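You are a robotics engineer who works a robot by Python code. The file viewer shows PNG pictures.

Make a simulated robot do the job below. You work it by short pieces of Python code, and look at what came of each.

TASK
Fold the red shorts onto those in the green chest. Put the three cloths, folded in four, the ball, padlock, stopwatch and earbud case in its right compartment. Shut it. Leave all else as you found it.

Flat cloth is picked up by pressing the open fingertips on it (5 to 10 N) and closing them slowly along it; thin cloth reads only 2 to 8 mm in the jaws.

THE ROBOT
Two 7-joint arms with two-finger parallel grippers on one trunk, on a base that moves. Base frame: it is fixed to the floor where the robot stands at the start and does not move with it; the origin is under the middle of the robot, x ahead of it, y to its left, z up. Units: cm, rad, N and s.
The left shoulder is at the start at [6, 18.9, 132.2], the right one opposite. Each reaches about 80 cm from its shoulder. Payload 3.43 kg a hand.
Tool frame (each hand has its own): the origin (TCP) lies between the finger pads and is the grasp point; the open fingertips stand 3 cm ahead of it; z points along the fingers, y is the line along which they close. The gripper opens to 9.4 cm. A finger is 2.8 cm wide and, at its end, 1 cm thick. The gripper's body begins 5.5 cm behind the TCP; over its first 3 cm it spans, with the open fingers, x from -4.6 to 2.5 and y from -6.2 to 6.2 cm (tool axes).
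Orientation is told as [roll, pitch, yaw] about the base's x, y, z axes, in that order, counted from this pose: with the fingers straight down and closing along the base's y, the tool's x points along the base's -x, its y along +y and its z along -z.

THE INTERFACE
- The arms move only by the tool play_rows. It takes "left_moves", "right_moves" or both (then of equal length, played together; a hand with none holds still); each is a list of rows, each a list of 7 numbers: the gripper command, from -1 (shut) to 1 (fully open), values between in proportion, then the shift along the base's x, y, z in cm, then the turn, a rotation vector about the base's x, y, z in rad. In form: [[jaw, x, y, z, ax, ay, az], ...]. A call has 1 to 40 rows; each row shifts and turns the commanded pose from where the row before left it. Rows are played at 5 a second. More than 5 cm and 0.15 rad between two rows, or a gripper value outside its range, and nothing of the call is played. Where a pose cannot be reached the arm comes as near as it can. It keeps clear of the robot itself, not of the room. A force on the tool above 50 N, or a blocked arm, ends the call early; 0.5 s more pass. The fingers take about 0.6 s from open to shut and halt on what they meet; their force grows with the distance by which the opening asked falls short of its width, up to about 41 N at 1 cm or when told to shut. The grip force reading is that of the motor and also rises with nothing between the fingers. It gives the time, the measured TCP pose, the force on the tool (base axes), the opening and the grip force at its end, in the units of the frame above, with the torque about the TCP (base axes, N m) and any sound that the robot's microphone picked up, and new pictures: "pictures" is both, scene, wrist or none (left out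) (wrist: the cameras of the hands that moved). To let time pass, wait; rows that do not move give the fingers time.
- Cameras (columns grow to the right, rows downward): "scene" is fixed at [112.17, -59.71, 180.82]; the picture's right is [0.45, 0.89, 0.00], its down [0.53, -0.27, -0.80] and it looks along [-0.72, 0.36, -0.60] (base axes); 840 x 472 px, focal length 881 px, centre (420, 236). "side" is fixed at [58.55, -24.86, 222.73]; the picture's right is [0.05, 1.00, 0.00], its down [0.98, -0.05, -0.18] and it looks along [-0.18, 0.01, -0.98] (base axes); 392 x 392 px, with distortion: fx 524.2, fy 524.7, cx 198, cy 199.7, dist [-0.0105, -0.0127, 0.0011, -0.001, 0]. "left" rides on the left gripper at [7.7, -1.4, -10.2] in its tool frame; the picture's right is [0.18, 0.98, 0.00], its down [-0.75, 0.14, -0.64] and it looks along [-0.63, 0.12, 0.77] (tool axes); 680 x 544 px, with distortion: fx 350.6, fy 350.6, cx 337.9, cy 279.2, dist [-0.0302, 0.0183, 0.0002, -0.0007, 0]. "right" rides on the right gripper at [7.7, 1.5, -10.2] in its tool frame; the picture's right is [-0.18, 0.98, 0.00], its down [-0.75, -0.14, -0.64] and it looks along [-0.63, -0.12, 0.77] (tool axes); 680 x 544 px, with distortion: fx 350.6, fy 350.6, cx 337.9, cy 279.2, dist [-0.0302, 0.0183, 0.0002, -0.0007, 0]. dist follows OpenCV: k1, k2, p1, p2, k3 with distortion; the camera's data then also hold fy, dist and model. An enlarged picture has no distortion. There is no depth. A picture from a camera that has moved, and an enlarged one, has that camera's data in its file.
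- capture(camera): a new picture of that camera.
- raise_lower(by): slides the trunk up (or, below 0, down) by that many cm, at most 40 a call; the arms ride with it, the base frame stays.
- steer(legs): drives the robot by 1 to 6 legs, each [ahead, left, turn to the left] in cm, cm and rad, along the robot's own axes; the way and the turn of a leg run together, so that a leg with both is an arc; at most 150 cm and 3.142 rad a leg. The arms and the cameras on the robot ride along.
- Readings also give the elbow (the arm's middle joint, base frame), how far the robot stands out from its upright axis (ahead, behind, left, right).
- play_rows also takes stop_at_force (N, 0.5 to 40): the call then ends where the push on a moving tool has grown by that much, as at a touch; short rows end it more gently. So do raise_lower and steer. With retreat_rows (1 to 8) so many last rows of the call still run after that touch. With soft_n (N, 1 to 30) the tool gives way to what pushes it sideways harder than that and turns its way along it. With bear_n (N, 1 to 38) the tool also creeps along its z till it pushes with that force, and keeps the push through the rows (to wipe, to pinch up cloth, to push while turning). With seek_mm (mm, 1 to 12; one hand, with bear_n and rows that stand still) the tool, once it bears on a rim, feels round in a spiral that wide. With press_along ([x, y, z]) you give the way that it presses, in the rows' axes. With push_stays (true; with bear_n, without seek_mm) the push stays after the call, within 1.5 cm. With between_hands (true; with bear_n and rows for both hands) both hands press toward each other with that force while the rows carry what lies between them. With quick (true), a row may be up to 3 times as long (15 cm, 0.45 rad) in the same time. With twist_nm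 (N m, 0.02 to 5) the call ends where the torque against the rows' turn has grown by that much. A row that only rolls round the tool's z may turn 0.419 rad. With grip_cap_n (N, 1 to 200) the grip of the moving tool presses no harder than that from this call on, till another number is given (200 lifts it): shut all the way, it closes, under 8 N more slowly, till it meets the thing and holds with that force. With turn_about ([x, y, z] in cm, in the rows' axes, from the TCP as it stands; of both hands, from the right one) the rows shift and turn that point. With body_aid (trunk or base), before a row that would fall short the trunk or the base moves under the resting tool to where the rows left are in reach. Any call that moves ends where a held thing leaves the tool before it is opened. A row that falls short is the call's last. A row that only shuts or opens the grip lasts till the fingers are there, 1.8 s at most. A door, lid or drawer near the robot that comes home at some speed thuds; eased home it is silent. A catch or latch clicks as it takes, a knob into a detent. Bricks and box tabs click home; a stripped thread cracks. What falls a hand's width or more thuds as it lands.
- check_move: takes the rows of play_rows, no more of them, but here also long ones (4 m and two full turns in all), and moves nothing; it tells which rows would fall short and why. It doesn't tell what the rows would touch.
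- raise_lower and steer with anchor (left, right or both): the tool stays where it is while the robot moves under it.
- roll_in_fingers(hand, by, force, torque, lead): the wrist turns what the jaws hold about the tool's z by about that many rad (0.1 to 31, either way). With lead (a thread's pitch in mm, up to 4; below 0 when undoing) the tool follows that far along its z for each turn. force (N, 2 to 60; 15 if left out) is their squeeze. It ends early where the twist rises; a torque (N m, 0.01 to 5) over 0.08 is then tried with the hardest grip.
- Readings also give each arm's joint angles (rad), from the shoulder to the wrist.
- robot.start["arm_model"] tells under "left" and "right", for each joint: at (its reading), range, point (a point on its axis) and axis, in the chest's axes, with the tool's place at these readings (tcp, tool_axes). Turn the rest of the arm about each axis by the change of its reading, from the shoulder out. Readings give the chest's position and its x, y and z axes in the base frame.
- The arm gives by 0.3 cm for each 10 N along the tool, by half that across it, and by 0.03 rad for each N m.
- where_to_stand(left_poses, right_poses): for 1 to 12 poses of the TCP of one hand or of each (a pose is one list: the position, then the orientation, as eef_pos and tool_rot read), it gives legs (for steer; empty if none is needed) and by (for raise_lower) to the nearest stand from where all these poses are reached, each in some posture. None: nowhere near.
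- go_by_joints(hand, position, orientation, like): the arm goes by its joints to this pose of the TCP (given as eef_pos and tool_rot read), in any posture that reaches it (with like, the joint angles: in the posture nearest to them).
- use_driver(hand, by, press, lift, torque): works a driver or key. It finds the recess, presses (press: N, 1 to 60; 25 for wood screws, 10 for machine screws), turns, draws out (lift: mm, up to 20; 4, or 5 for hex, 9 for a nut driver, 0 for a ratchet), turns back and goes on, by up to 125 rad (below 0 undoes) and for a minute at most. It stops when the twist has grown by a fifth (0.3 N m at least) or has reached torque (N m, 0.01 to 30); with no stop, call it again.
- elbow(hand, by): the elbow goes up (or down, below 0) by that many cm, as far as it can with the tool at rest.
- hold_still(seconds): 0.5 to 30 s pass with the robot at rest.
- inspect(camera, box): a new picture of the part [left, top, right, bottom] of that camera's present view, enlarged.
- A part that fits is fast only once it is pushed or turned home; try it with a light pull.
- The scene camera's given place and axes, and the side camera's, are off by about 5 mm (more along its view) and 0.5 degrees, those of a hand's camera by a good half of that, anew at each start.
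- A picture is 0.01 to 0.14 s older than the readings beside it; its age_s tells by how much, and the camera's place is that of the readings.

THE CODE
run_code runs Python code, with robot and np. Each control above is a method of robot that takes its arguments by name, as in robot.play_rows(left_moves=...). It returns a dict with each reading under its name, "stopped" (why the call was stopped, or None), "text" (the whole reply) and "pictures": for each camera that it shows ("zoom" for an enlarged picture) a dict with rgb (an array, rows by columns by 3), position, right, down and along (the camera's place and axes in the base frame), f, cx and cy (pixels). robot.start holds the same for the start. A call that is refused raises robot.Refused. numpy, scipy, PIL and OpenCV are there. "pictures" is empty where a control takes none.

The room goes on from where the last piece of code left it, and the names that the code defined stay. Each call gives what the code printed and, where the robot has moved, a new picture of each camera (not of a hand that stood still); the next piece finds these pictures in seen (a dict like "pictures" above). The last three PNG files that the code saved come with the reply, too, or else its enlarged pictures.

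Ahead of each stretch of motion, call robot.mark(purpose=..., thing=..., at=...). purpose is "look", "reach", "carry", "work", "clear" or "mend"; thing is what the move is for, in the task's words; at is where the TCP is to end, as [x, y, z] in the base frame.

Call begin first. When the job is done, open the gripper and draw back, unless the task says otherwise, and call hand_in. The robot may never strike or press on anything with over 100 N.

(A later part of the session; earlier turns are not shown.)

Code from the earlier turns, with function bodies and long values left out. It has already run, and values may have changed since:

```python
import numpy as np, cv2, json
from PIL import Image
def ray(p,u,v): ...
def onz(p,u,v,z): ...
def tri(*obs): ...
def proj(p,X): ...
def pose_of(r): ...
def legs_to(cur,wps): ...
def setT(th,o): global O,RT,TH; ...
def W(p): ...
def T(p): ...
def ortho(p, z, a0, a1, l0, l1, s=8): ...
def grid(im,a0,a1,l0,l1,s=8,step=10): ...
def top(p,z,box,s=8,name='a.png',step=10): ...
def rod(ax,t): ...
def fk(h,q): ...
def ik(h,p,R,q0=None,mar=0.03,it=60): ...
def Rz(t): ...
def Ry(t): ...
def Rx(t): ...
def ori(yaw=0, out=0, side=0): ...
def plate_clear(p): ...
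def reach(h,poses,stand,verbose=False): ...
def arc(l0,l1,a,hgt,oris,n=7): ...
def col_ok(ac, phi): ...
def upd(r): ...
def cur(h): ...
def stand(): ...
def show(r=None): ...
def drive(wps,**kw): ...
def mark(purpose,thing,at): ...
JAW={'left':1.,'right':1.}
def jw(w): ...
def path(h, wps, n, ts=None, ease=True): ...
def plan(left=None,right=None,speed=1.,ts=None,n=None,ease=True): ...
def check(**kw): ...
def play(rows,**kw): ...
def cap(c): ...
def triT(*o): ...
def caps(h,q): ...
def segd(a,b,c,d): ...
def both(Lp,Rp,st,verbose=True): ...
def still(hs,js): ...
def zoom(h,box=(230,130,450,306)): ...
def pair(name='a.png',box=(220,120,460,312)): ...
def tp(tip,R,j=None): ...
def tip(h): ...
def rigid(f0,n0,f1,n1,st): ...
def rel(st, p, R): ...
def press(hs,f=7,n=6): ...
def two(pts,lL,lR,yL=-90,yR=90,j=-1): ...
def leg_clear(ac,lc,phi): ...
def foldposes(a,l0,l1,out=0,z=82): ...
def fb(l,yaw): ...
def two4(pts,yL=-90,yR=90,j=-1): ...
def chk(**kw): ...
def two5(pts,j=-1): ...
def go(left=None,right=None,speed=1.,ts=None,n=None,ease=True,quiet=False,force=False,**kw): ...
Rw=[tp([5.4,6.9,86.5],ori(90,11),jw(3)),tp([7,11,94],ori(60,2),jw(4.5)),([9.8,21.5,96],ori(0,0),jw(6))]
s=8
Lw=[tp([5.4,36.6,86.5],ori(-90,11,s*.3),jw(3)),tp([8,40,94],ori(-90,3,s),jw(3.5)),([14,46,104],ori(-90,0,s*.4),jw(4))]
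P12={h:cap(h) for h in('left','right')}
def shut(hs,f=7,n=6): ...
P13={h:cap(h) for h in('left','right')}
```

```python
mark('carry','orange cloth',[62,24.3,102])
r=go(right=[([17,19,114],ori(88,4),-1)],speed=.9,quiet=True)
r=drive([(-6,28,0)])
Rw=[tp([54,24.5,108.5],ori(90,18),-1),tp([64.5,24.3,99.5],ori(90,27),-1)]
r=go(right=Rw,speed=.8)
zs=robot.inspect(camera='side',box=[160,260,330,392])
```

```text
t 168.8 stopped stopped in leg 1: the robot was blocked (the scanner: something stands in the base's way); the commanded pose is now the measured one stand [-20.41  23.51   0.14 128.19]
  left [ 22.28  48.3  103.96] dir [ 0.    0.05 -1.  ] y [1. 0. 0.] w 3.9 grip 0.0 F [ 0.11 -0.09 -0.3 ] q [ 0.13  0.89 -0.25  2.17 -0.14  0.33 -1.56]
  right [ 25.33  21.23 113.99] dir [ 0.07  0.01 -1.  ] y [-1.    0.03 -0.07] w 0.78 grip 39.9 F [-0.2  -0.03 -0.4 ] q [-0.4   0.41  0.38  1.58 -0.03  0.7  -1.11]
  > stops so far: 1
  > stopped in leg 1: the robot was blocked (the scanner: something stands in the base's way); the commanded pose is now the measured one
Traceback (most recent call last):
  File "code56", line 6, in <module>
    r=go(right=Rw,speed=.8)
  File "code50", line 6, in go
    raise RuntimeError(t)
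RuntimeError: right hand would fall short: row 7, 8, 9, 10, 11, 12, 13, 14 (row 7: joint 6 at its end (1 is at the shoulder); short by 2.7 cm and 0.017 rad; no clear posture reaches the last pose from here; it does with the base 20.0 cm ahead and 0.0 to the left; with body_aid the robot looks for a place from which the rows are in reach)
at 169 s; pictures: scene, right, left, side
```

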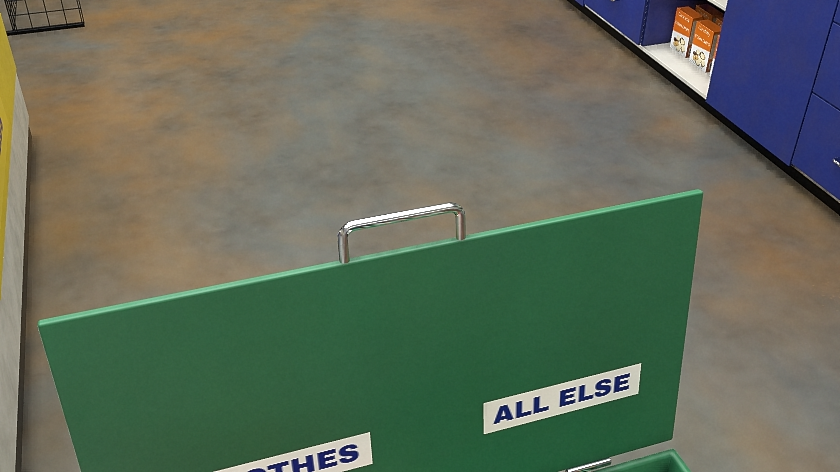

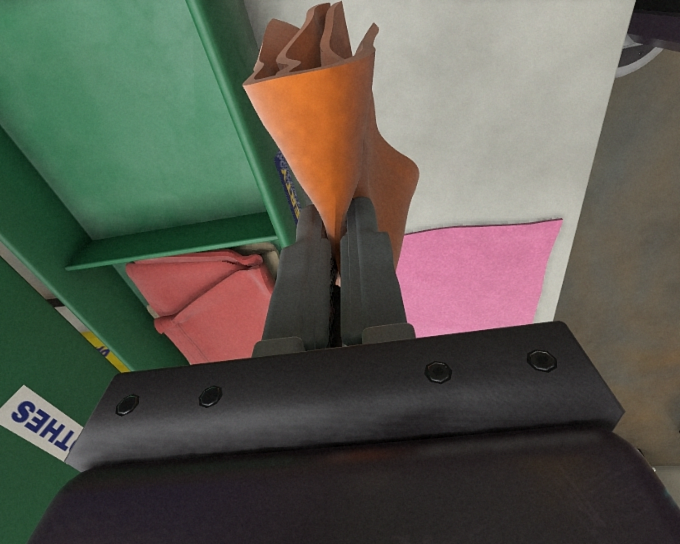

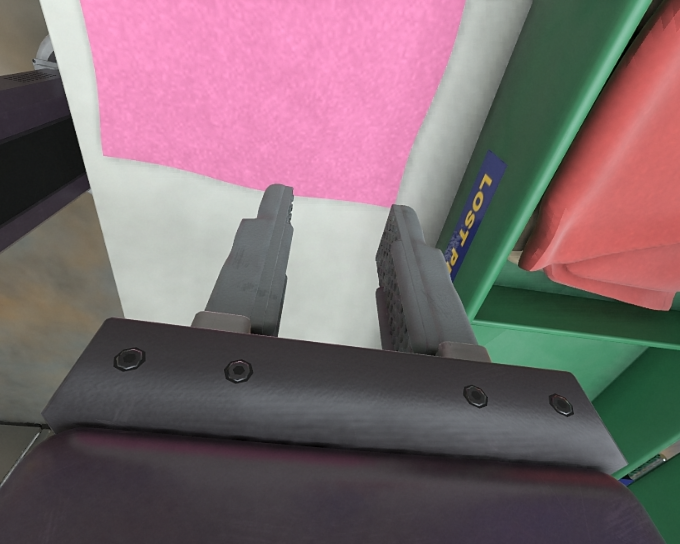

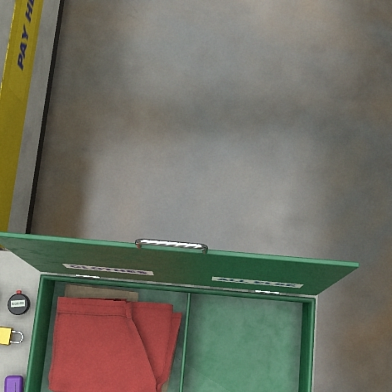

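```python
_drive=drive
def drive(wps,**kw):
    r=_drive(wps,**kw)
    if r['stopped']: raise RuntimeError(r['stopped'])
    return r
mark('carry','orange cloth',[62,24.3,102])
r=drive([(-21.5,35,0),(-6,36,0)])
Rw=[tp([54,26,108.5],ori(90,18),-1),tp([64.5,24.3,99.5],ori(90,27),-1)]
r=go(right=Rw,speed=.8)
zs=robot.inspect(camera='side',box=[160,260,330,392])
```

```text
t 171.7 stopped None stand [ -5.96  36.36  -0.03 128.18]
  left [ 36.89  60.58 103.88] dir [-0.    0.05 -1.  ] y [1. 0. 0.] w 3.9 grip 0.1 F [-0.06 -0.31 -0.3 ] q [ 0.13  0.89 -0.25  2.17 -0.14  0.33 -1.56]
  right [ 39.86  33.51 113.88] dir [ 0.07  0.01 -1.  ] y [-1.    0.04 -0.07] w 0.78 grip 39.8 F [-0.65 -0.39 -0.3 ] q [-0.4   0.41  0.38  1.58 -0.03  0.7  -1.11]
  > stops so far: 1
t 174.4 stopped None stand [ -5.97  36.35  -0.03 128.2 ]
  left [ 36.69  60.59 103.98] dir [ 0.    0.04 -1.  ] y [1. 0. 0.] w 3.9 grip 0.1 F [ 0.18  0.13 -0.5 ] q [ 0.13  0.88 -0.25  2.17 -0.14  0.33 -1.56]
  right [ 62.87  24.28 102.21] dir [ 0.45 -0.   -0.89] y [-0.89 -0.01 -0.45] w 0.78 grip 39.1 F [-0.23 -0.54 -0.8 ] q [-0.13  1.13  0.24  0.88 -0.14  0.43 -1.33]
  > right joints allow a turn about the tool's z of: [4.363, -1.571]
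  > stops so far: 1
at 174 s; pictures: scene, right, left, side, 171_zoom.png
```

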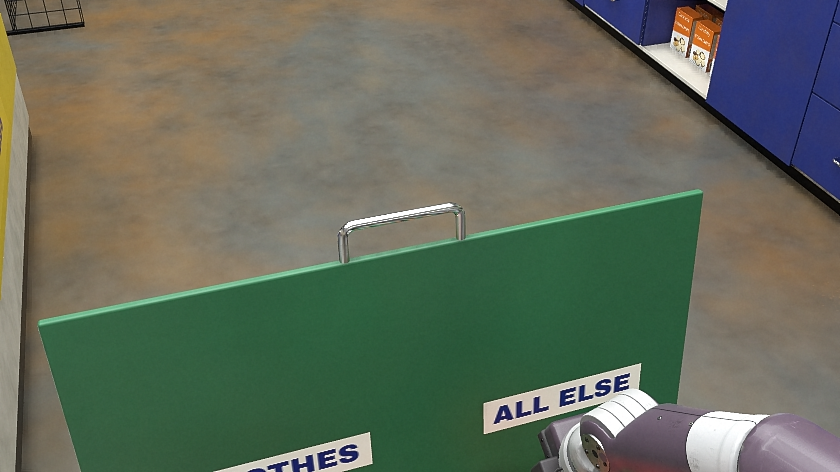

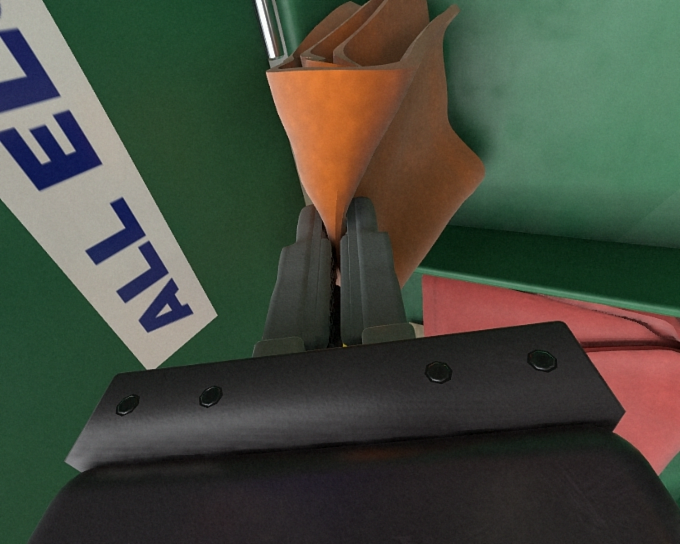

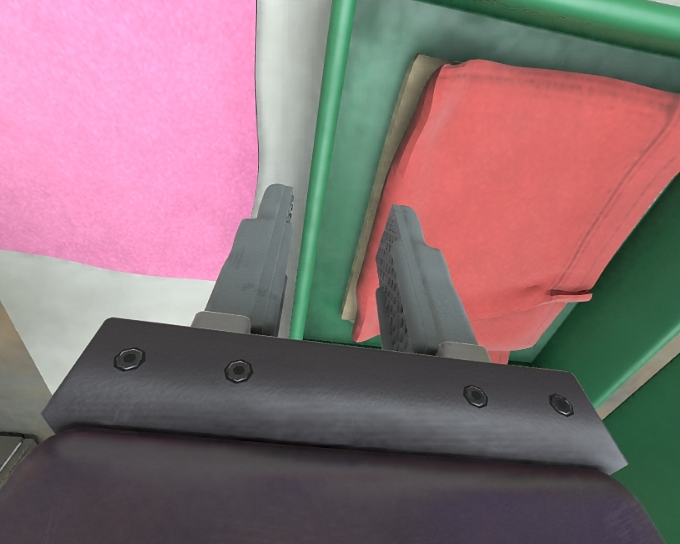

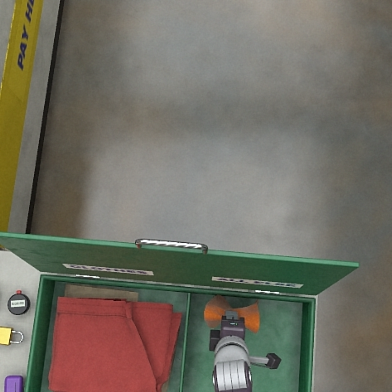

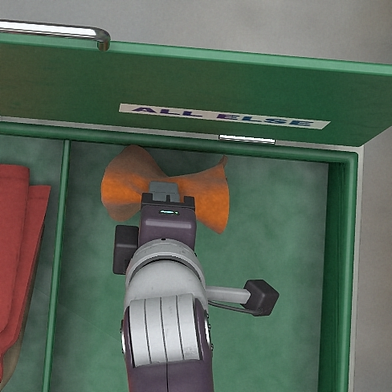

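```python
Rw=[tp([a,24.3,z],ori(90,t),-1) for a,z,t in((64.5,96.5,28),(61.5,95.3,28),(57.5,94.3,28),(54,91.5,28))]
mark('carry','orange cloth',Rw[-1][0])
r=go(right=Rw,n=11)
zs=robot.inspect(camera='side',box=[160,260,330,392])
```

```text
t 177.1 stopped None stand [ -5.97  36.35  -0.03 128.2 ]
  left [ 36.72  60.58 103.97] dir [ 0.    0.04 -1.  ] y [1. 0. 0.] w 3.9 grip 0.0 F [ 0.3   0.04 -0.6 ] q [ 0.13  0.89 -0.25  2.17 -0.14  0.33 -1.56]
  right [52.65 24.32 94.17] dir [ 0.47  0.   -0.88] y [-0.88  0.   -0.47] w 0.78 grip 39.7 F [-0.17 -0.23 -0.1 ] q [-0.16  0.76  1.    0.81 -0.73  0.11 -0.7 ]
  > right joints allow a turn about the tool's z of: [4.189, -4.189]
  > stops so far: 1
at 177 s; pictures: scene, right, side, 175_zoom.png
```

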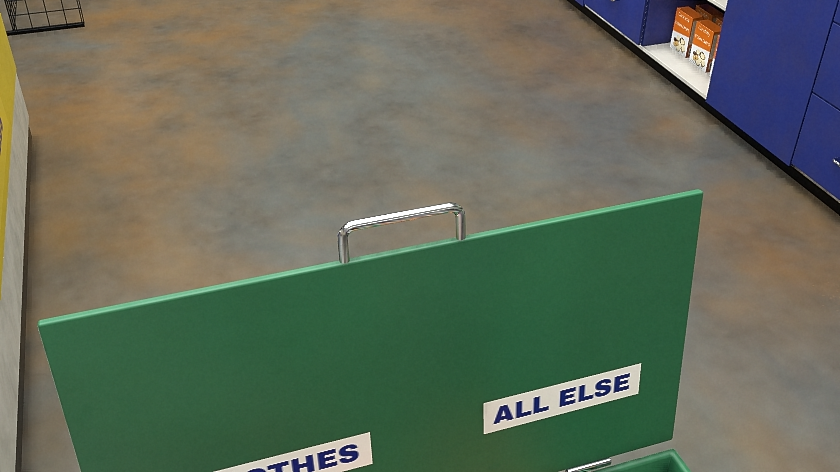

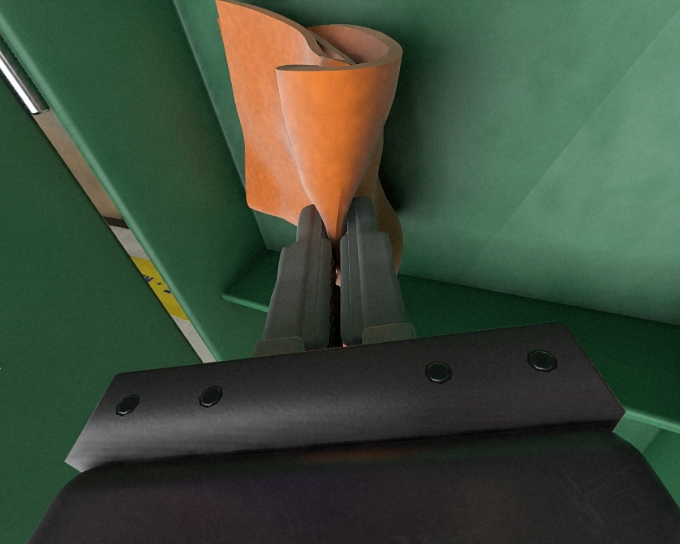

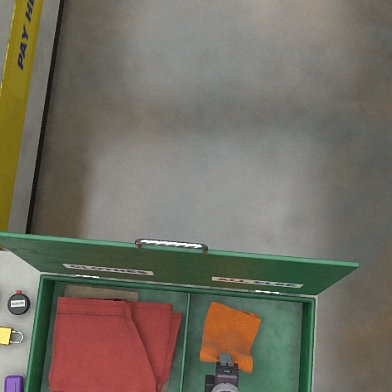

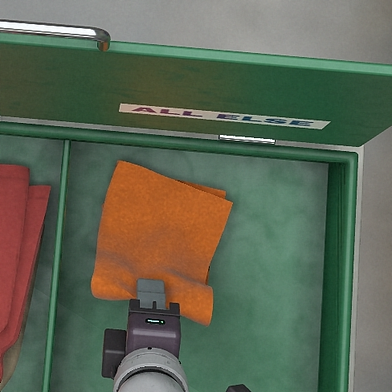

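```python
Rw=[tp([a,24.3,z],ori(90,t),-1) for a,z,t in((50.5,87.5,24),(48.3,84.6,20))]
mark('carry','orange cloth',Rw[-1][0])
r=go(right=Rw,n=7)
Image.fromarray(cap('right')['rgb']).save('a.png')
```

```text
t 179.0 stopped None stand [ -5.97  36.35  -0.03 128.18]
  left [ 36.68  60.58 103.97] dir [ 0.    0.04 -1.  ] y [1. 0. 0.] w 3.9 grip 0.1 F [ 0.2   0.03 -0.5 ] q [ 0.13  0.89 -0.25  2.17 -0.14  0.33 -1.56]
  right [47.4  24.25 87.56] dir [ 0.35 -0.   -0.94] y [-0.94  0.   -0.35] w 0.78 grip 39.4 F [ 0.24 -0.27  2.9 ] q [-0.17  0.89  0.99  0.84 -0.71  0.09 -0.71]
  > right joints allow a turn about the tool's z of: [4.189, -4.189]
  > stops so far: 1
at 179 s; pictures: scene, right, side, a.png
```

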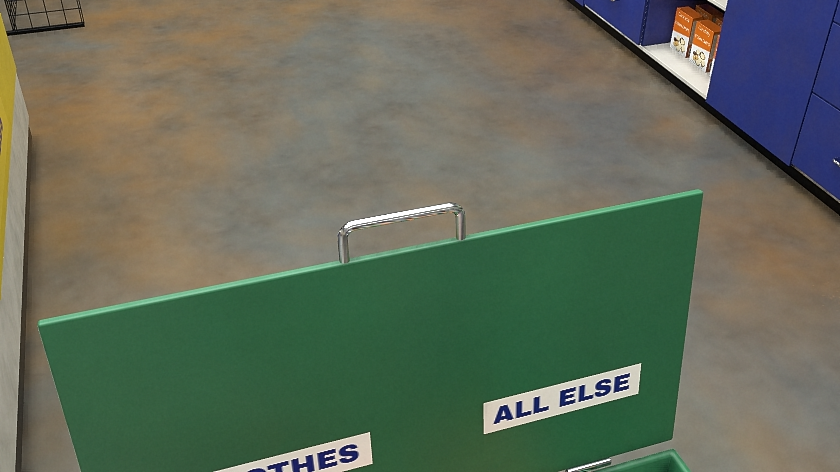

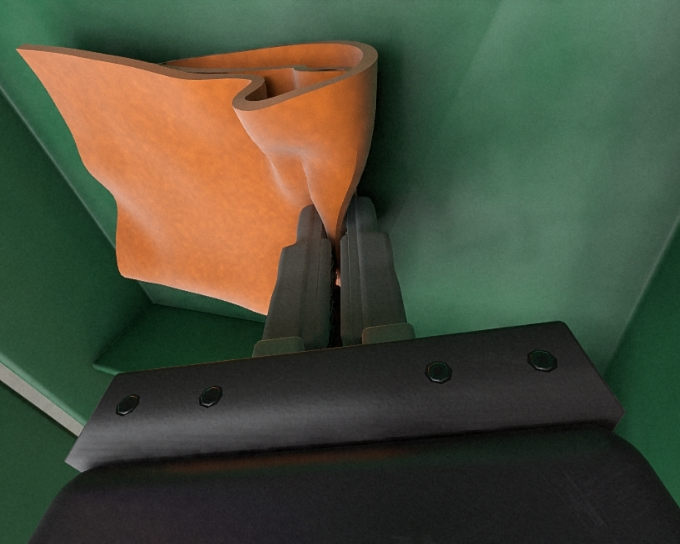

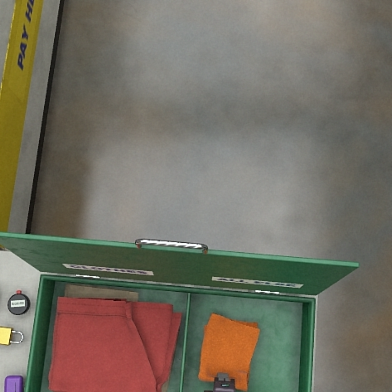

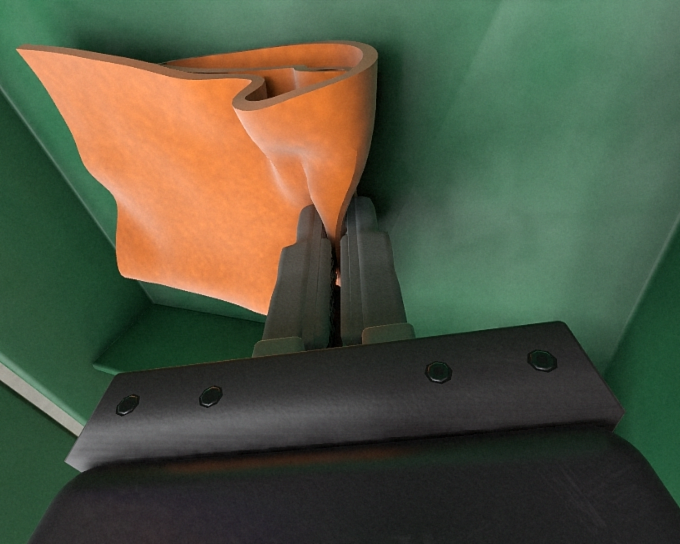

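```python
mark('clear','orange cloth',[45,22,103])
r=go(right=[tp([48.0,24.3,85.3],ori(90,20),jw(3.6))],n=3,quiet=True)
r=go(right=[tp([45.2,24.3,86.3],ori(90,14),jw(3.6)),tp([44,24,91],ori(90,8),jw(3.6)),tp([44,22,101],ori(90,0),jw(4))],n=9)
zs=robot.inspect(camera='side',box=[160,260,330,392])
```

```text
t 182.2 stopped None stand [ -5.97  36.35  -0.03 128.18]
  left [ 36.71  60.58 103.97] dir [ 0.    0.04 -1.  ] y [1. 0. 0.] w 3.9 grip 0.0 F [ 0.01 -0.1  -0.5 ] q [ 0.13  0.89 -0.25  2.17 -0.14  0.33 -1.56]
  right [ 43.91  22.07 104.01] dir [-0. -0. -1.] y [-1.  0.  0.] w 3.9 grip 0.1 F [-0.18 -0.13  0.  ] q [-0.11  0.8   0.17  1.59 -0.01  0.58 -1.45]
  > right joints allow a turn about the tool's z of: [4.363, -1.571]
  > stops so far: 1
at 182 s; pictures: scene, right, side, 185_zoom.png
```

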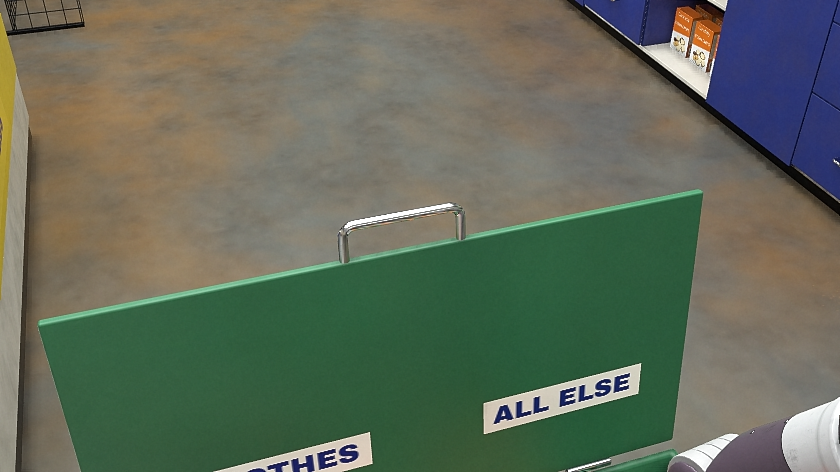

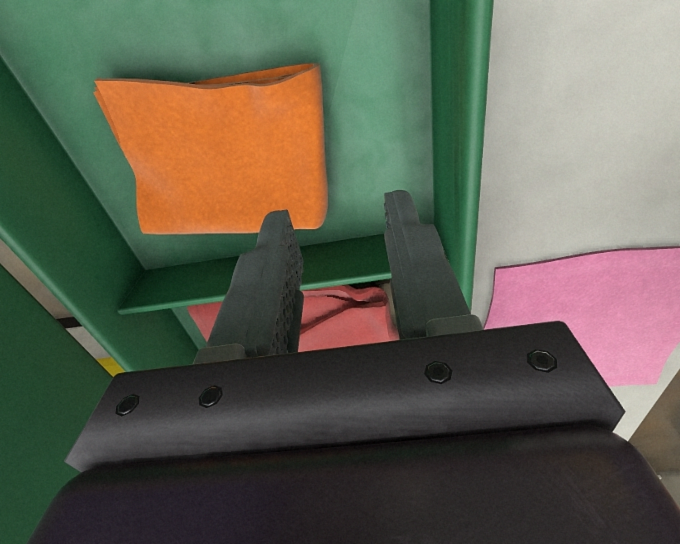

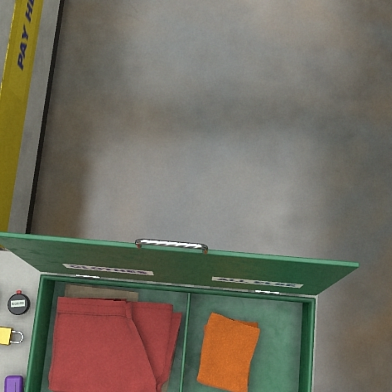

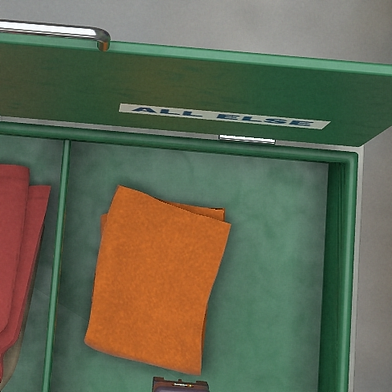

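```python
z1=zoom('right',(80,40,350,256));Image.fromarray(z1['rgb']).save('a.png')
zs=robot.inspect(camera='side',box=[185,300,277,392])['pictures']['zoom']
_=top(zs,83.5,(40,70,10,38),26,'b.png',5)
_=top(z1,83.5,(40,70,10,38),26,'c.png',5)
```

```text
at 182 s; pictures: a.png, b.png, c.png
```

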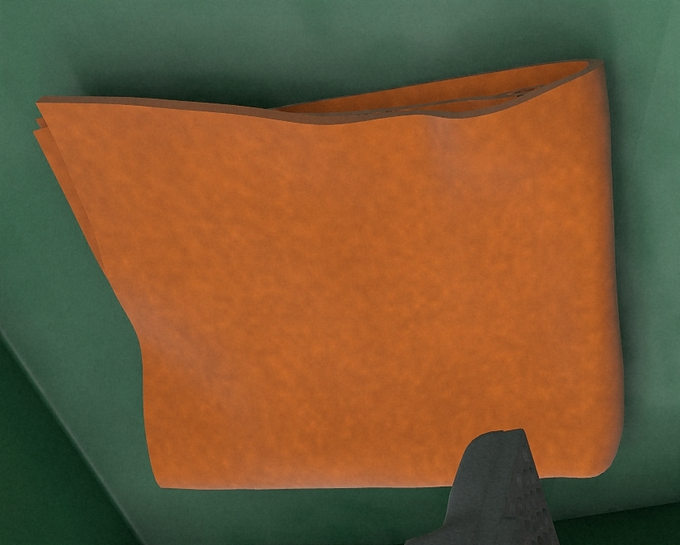

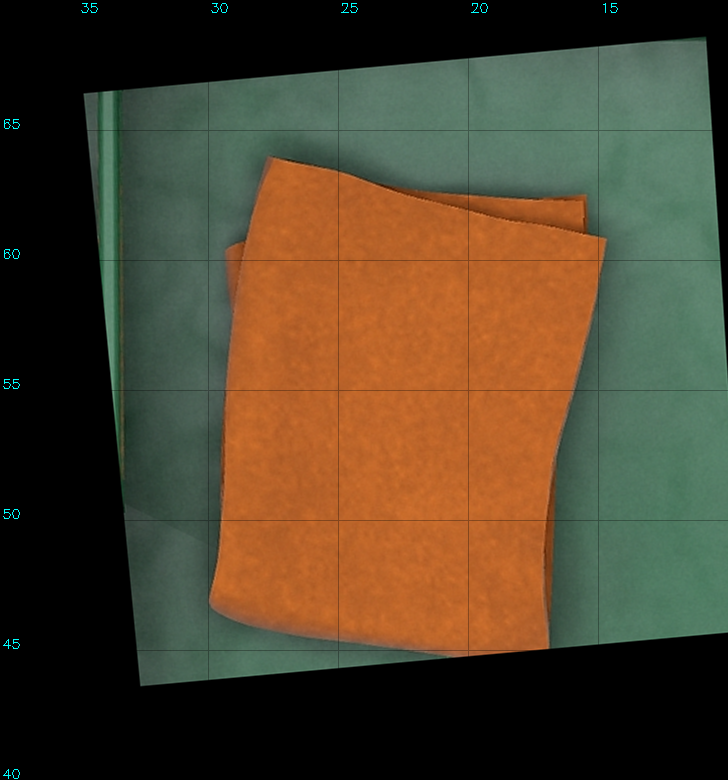

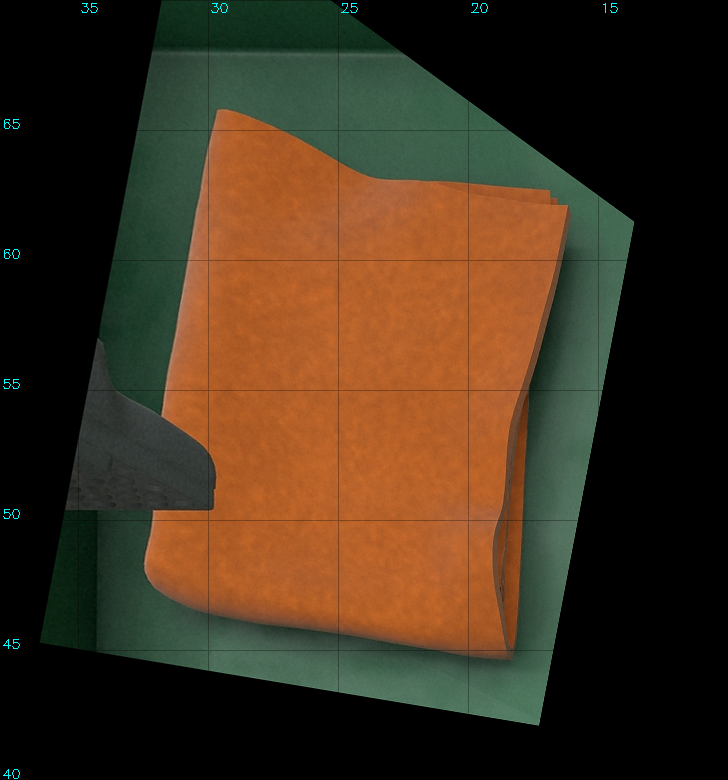

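```python
stF=(-29,55,0,120.2)
def fb(l,yaw): return [tp([a,l,z],ori(yaw,t))[:2] for a,z,t in((27.6,82,0),(22,90,0),(15,90,0),(6.5,83.5,3),(5.5,86,3))]
both(fb(66.7,-90),fb(43.5,90),stF)
mark('reach','pink cloth',[27.5,66.7,92])
r=drive([stF[:3]])
P14={h:cap(h) for h in('left','right')}
r=upd(robot.raise_lower(by=-8));show()
_=top(P14['left'],81.9,(-5,40,32,82),16,'a.png',5);_=top(P14['right'],81.9,(-5,40,32,82),16,'b.png',5)
```

```text
[27.6 66.7 85. ] [27.6 43.5 85. ] err 0.01 0.01 plate 27.1 26.9 arms 14.0 [-0.14  1.49 -0.34  1.32 -0.    0.66 -1.43] [-0.14  1.29  0.08  1.09  0.    0.68 -1.43]
[22.  66.7 93. ] [22.  43.5 93. ] err 0.00 0.00 plate 27.6 27.2 arms 14.0 [-0.16  1.16 -0.33  1.76 -0.    0.55 -1.41] [-0.16  0.91  0.18  1.49  0.    0.57 -1.41]
[15.  66.7 93. ] [15.  43.5 93. ] err 0.00 0.01 plate 21.2 21.1 arms 14.0 [-0.19  1.01 -0.27  2.07 -0.    0.33 -1.38] [-0.19  0.73  0.29  1.76  0.    0.36 -1.38]
[ 6.34 66.7  86.5 ] [ 6.34 43.5  86.5 ] err 0.01 0.01 plate 12.6 12.6 arms 13.0 [-0.25  1.07 -0.12  2.3   0.08 -0.17 -1.4 ] [-0.25  0.73  0.51  1.94  0.14 -0.08 -1.46]
[ 5.34 66.7  89.  ] [ 5.34 43.5  89.  ] err 0.00 0.02 plate 11.1 11.1 arms 13.2 [-0.26  0.99 -0.13  2.38  0.09 -0.15 -1.4 ] [-0.26  0.64  0.49  2.03  0.17 -0.07 -1.48]
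t 184.4 stopped None stand [-29.08  55.52  -0.21 128.19]
  left [ 13.71  79.6  103.89] dir [-0.    0.04 -1.  ] y [1. 0. 0.] w 3.9 grip 0.0 F [-0.3  -0.04 -0.3 ] q [ 0.13  0.89 -0.25  2.17 -0.14  0.33 -1.56]
  right [ 21.04  41.09 103.88] dir [-0. -0. -1.] y [-1.  0.  0.] w 3.9 grip 0.1 F [-0.86 -0.32  0.8 ] q [-0.11  0.8   0.17  1.59 -0.01  0.58 -1.45]
  > stops so far: 1
t 185.9 stopped None stand [-29.07  55.51  -0.21 120.28]
  left [13.49 79.75 96.  ] dir [ 0.    0.05 -1.  ] y [1. 0. 0.] w 3.9 grip 0.0 F [ 0.01 -0.1  -0.6 ] q [ 0.13  0.89 -0.25  2.17 -0.14  0.33 -1.56]
  right [20.79 41.16 96.12] dir [-0. -0. -1.] y [-1.  0.  0.] w 3.9 grip 0.1 F [-0.4  -0.06 -0.2 ] q [-0.11  0.8   0.17  1.59 -0.01  0.58 -1.45]
  > stops so far: 1
at 186 s; pictures: scene, right, left, side, a.png, b.png
```

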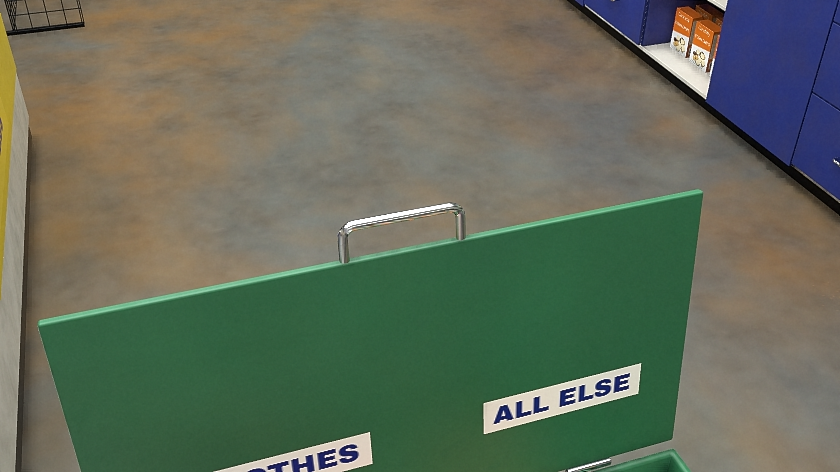

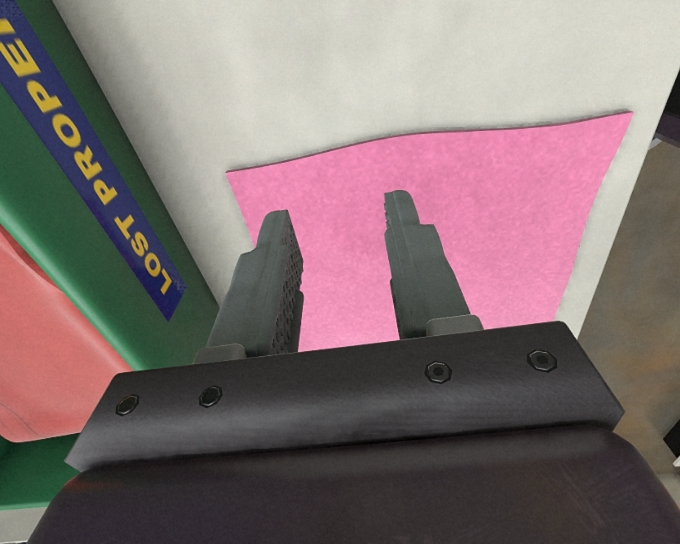

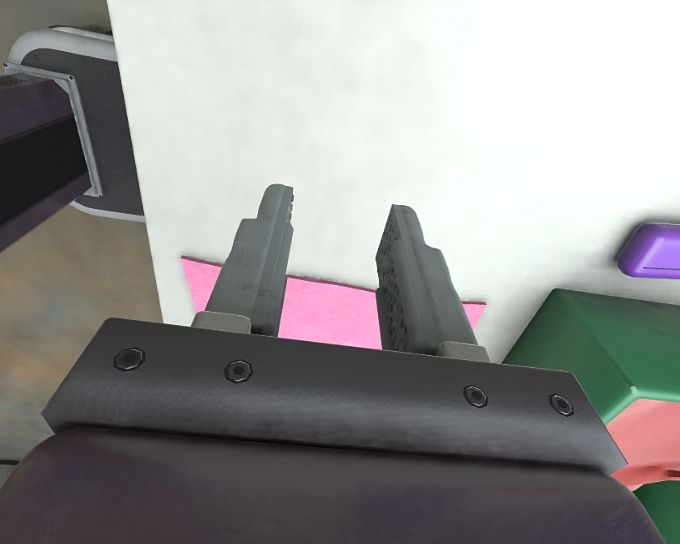

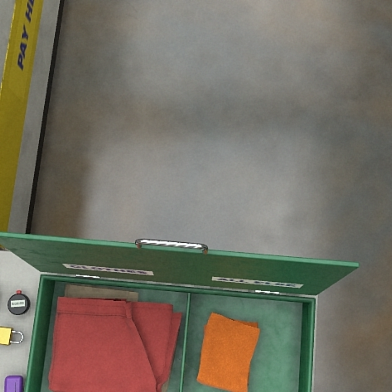

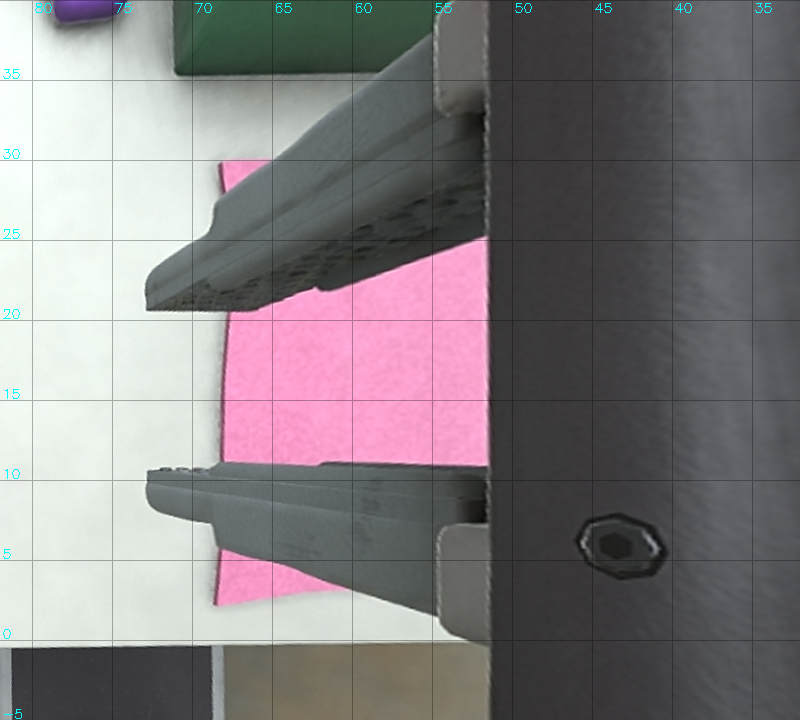

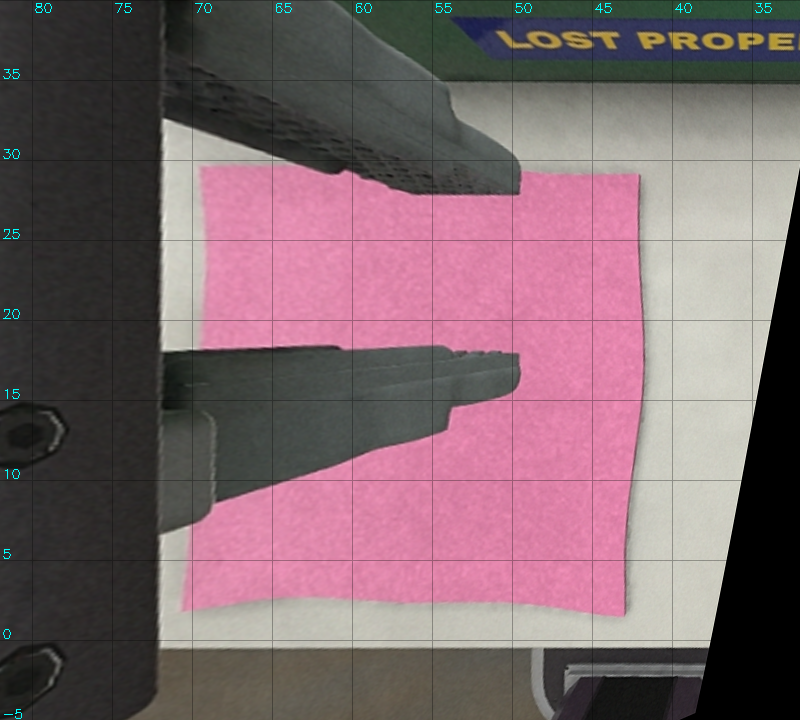

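```python
mark('reach','pink cloth',[27.9,66.2,85])
r=go(left=[([25.5,68,91],ori(-90),jw(4)),([27.9,66.2,85.7],ori(-90),jw(4))],right=[([26.2,43.3,91],ori(90),jw(4)),([27.4,43.7,85.7],ori(90),jw(4))],speed=.85,ts=[.65,1],quiet=True)
r=press(['left','right'],7,5)
pair('a.png')
mark('work','pink cloth',[27.9,66.2,85])
r=shut(['left','right'],7,4)
pair('b.png')
```

```text
t 190.2 stopped None stand [-29.07  55.51  -0.21 120.32]
  left [27.97 66.2  84.98] dir [-0. -0. -1.] y [ 1.  0. -0.] w 3.9 grip 0.3 F [-0.48 -0.17  8.8 ] q [-0.15  1.48 -0.29  1.26  0.    0.69 -1.42]
  right [27.48 43.79 85.06] dir [-0. -0. -1.] y [-1.  0.  0.] w 3.9 grip 0.1 F [0.12 1.33 6.5 ] q [-0.15  1.29  0.09  1.09 -0.01  0.68 -1.42]
  > left joints allow a turn about the tool's z of: [1.571, -4.363]
  > right joints allow a turn about the tool's z of: [4.363, -1.571]
  > stops so far: 1
t 192.6 stopped None stand [-29.07  55.52  -0.21 120.3 ]
  left [27.99 66.19 84.98] dir [-0. -0. -1.] y [ 1.  0. -0.] w 0.42 grip 41.2 F [0.19 0.83 8.2 ] q [-0.15  1.48 -0.28  1.25 -0.    0.69 -1.41]
  right [27.48 43.81 85.03] dir [ 0.  0. -1.] y [-1.  0. -0.] w 0.42 grip 41.0 F [-0.41  0.75  8.1 ] q [-0.14  1.28  0.09  1.09  0.    0.67 -1.43]
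  > left joints allow a turn about the tool's z of: [1.571, -4.363]
  > right joints allow a turn about the tool's z of: [4.363, -1.571]
  > stops so far: 1
at 193 s; pictures: scene, right, left, side, a.png, b.png
```

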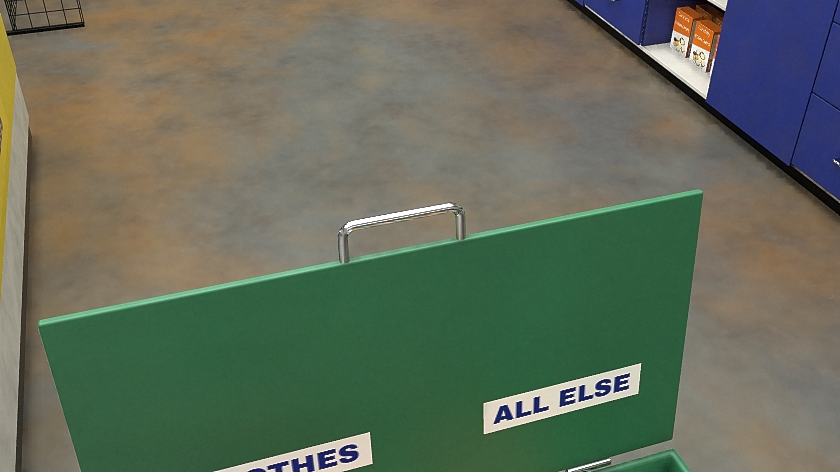

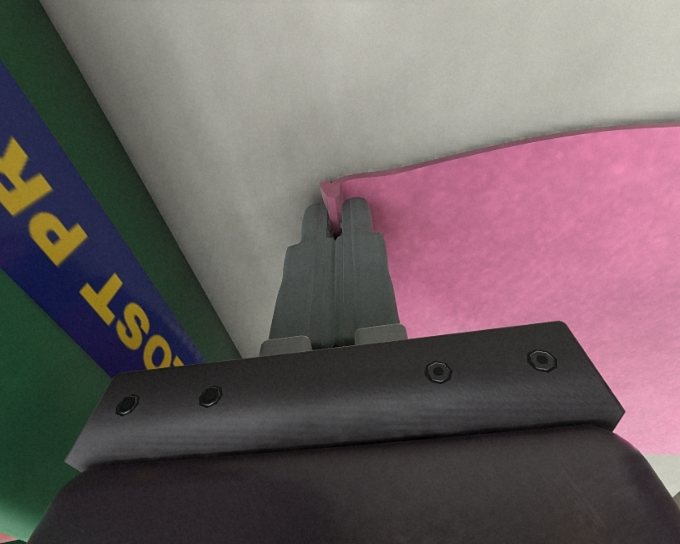

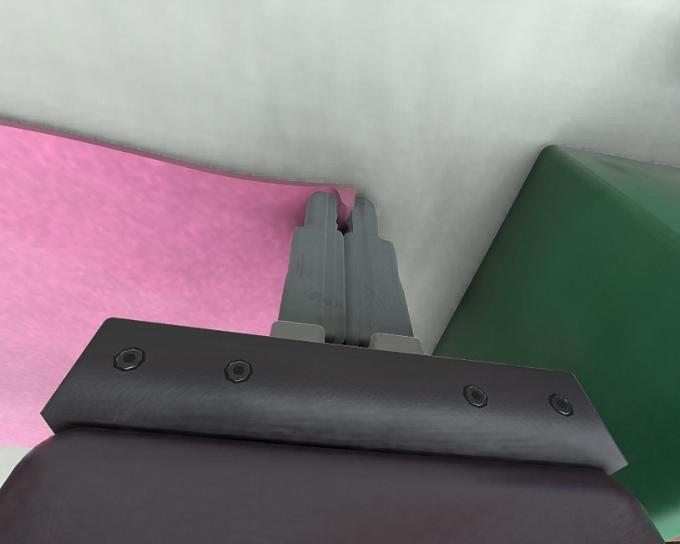

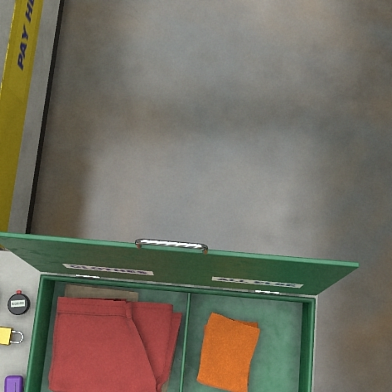

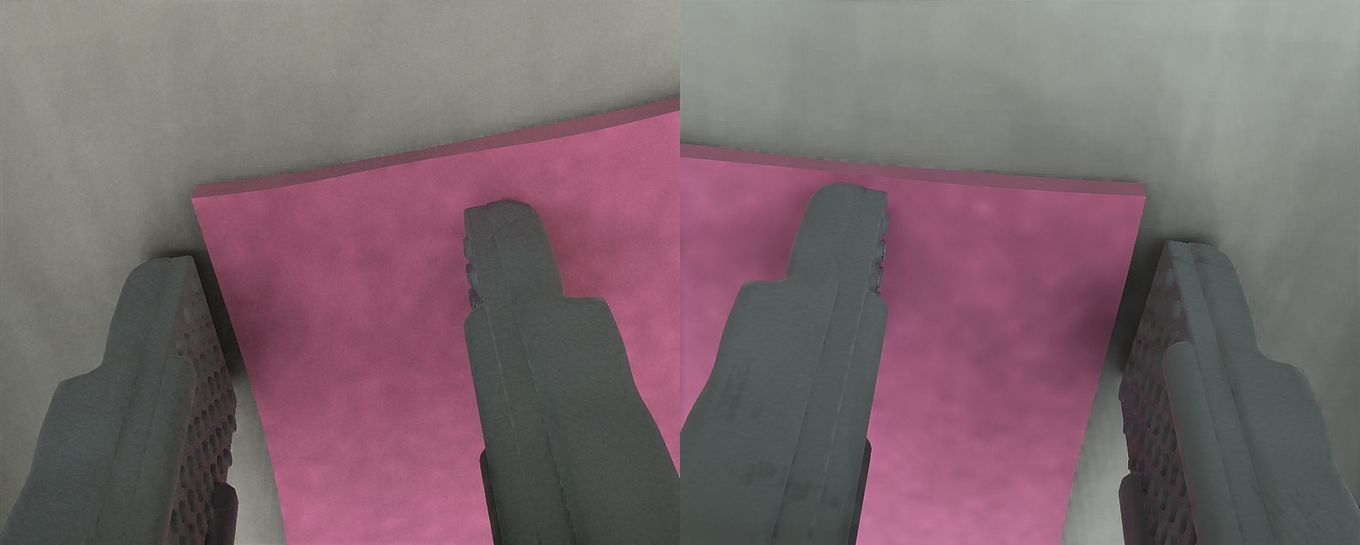

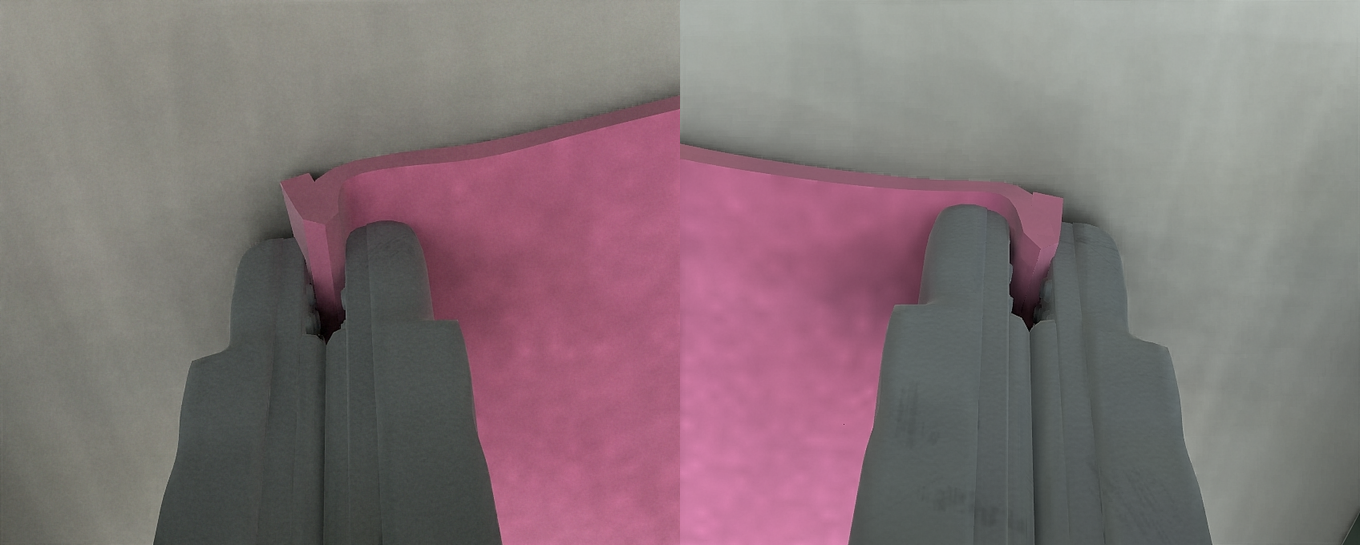

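```python
def arc2(L0,R0_,L1,R1_,h=8.8,tilt=4,j=-1,zend=83.3):
    out=[]
    for P0,P1,yaw in((L0,L1,-90),(R0_,R1_,90)):
        P0=np.array(P0);P1=np.array(P1);w=[]
        for f,k,t in((.02,.2,0),(.11,.55,0),(.3,.93,0),(.55,1,.2),(.8,.66,.6)):
            p=P0+(P1-P0)*f;w.append(tp([p[0],p[1],82+h*k],ori(yaw,tilt*t),j))
        w.append(tp([P1[0],P1[1],zend],ori(yaw,tilt),j));out.append(w)
    return out
Lw,Rw=arc2(tip('left')[:2],tip('right')[:2],[6.7,66.6],[6.2,44.3],tilt=3)
mark('work','pink cloth',Lw[-1][0])
r=go(left=Lw,right=Rw,speed=.6)
pair('a.png',(170,80,510,352))
```

```text
t 195.8 stopped None stand [-29.07  55.52  -0.21 120.29]
  left [ 6.69 66.69 86.1 ] dir [ 0.05  0.   -1.  ] y [ 1.   -0.    0.05] w 0.42 grip 40.7 F [ 0.32 -0.86 -0.1 ] q [-0.26  0.95  0.13  2.14  0.13 -0.14 -1.44]
  right [ 6.02 44.26 86.03] dir [ 0.05 -0.01 -1.  ] y [-1.    0.   -0.05] w 0.42 grip 41.4 F [-0.34  0.26  3.1 ] q [-0.28  0.46  0.97  1.61 -0.35  0.05 -0.94]
  > left joints allow a turn about the tool's z of: [1.571, -6.283]
  > right joints allow a turn about the tool's z of: [4.189, -4.538]
  > stops so far: 1
at 196 s; pictures: scene, right, left, side, a.png
```

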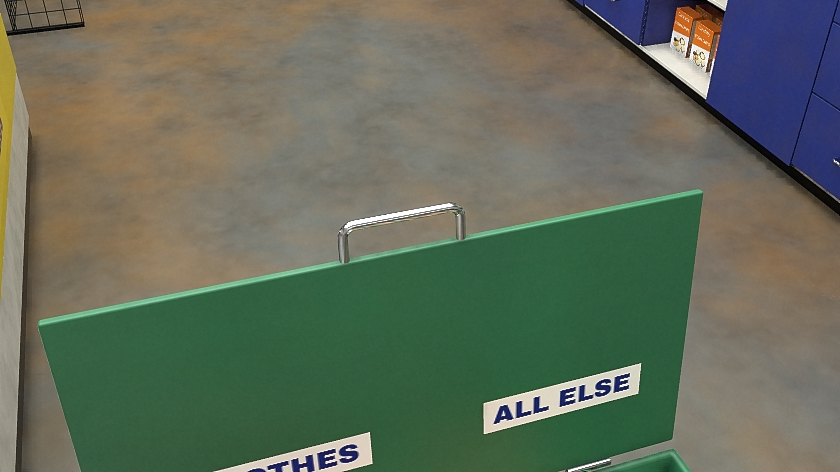

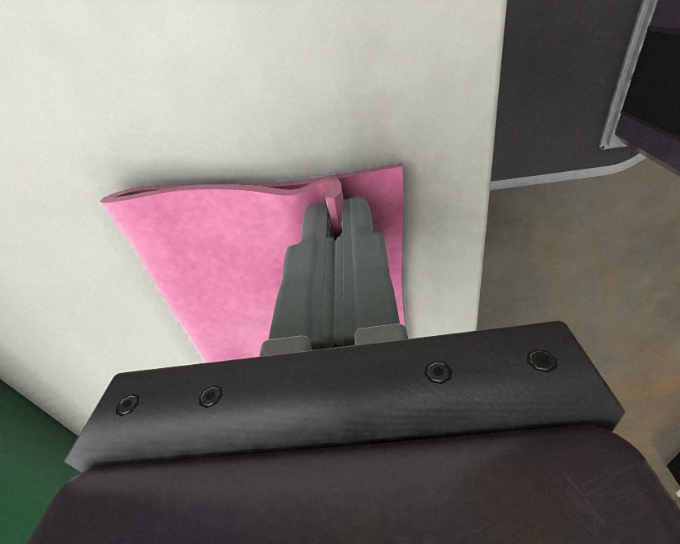

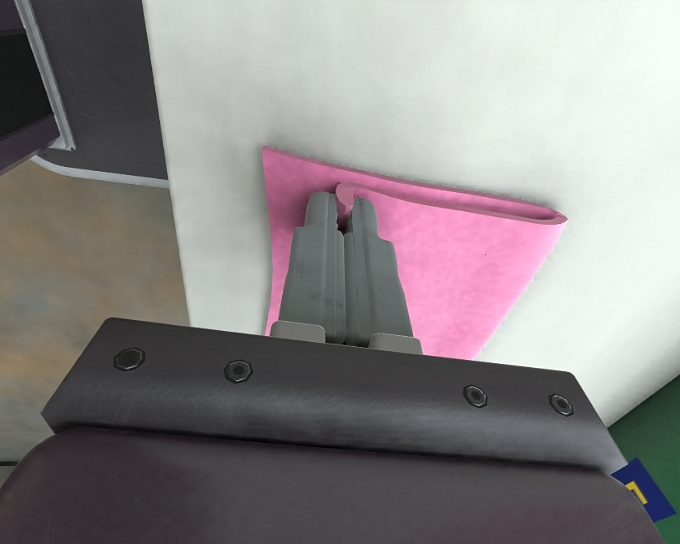

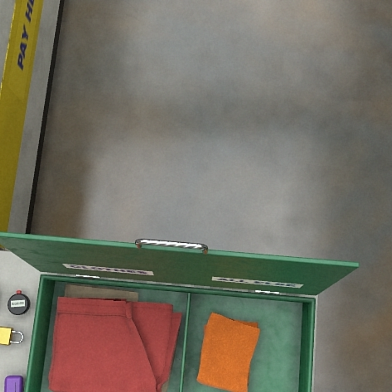

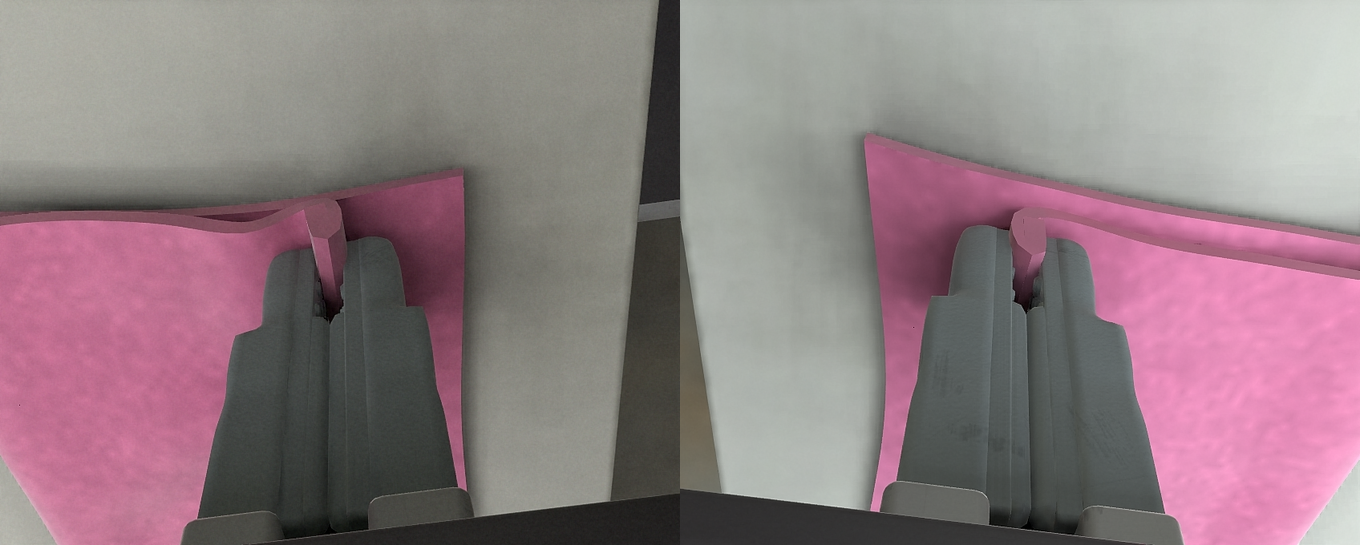

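```python
mark('clear','pink cloth',[10.3,55.5,95])
r=go(left=[tp([6.2,66.6,83.5],ori(-90,3),jw(3.6))],right=[tp([5.7,44.3,83.5],ori(90,3),jw(3.6))],n=3,quiet=True)
pair('c.png',(170,80,510,352))
Lw=[tp([5.2,66.6,86.5],ori(-90,2),jw(3.6)),tp([8,70,94],ori(-90,0),jw(3.6)),([14,80,104],ori(-90,0),jw(4))]
Rw=[tp([4.7,44.3,86.5],ori(90,2),jw(3.6)),tp([6.5,47,92],ori(60,0),jw(5)),([10.3,55.5,95],ori(0,0),jw(7.5))]
r=go(left=Lw,right=Rw,ts=[.2,.5,1])
P15={h:cap(h) for h in('left','right')}
_=top(P15['left'],82.2,(-5,25,32,82),18,'a.png',5);_=top(P15['right'],82.2,(-5,25,32,82),18,'b.png',5)
```

```text
Traceback (most recent call last):
  File "code65", line 7, in <module>
    r=go(left=Lw,right=Rw,ts=[.2,.5,1])
  File "code50", line 6, in go
    raise RuntimeError(t)
RuntimeError: left hand would fall short: row 7 (row 7: the arm can't take that pose from this posture; short by 2.4 cm and 0.017 rad; another posture of the arm reaches the last pose; with body_aid the robot looks for a place from which the rows are in reach)
at 197 s; pictures: scene, right, left, side, c.png
```

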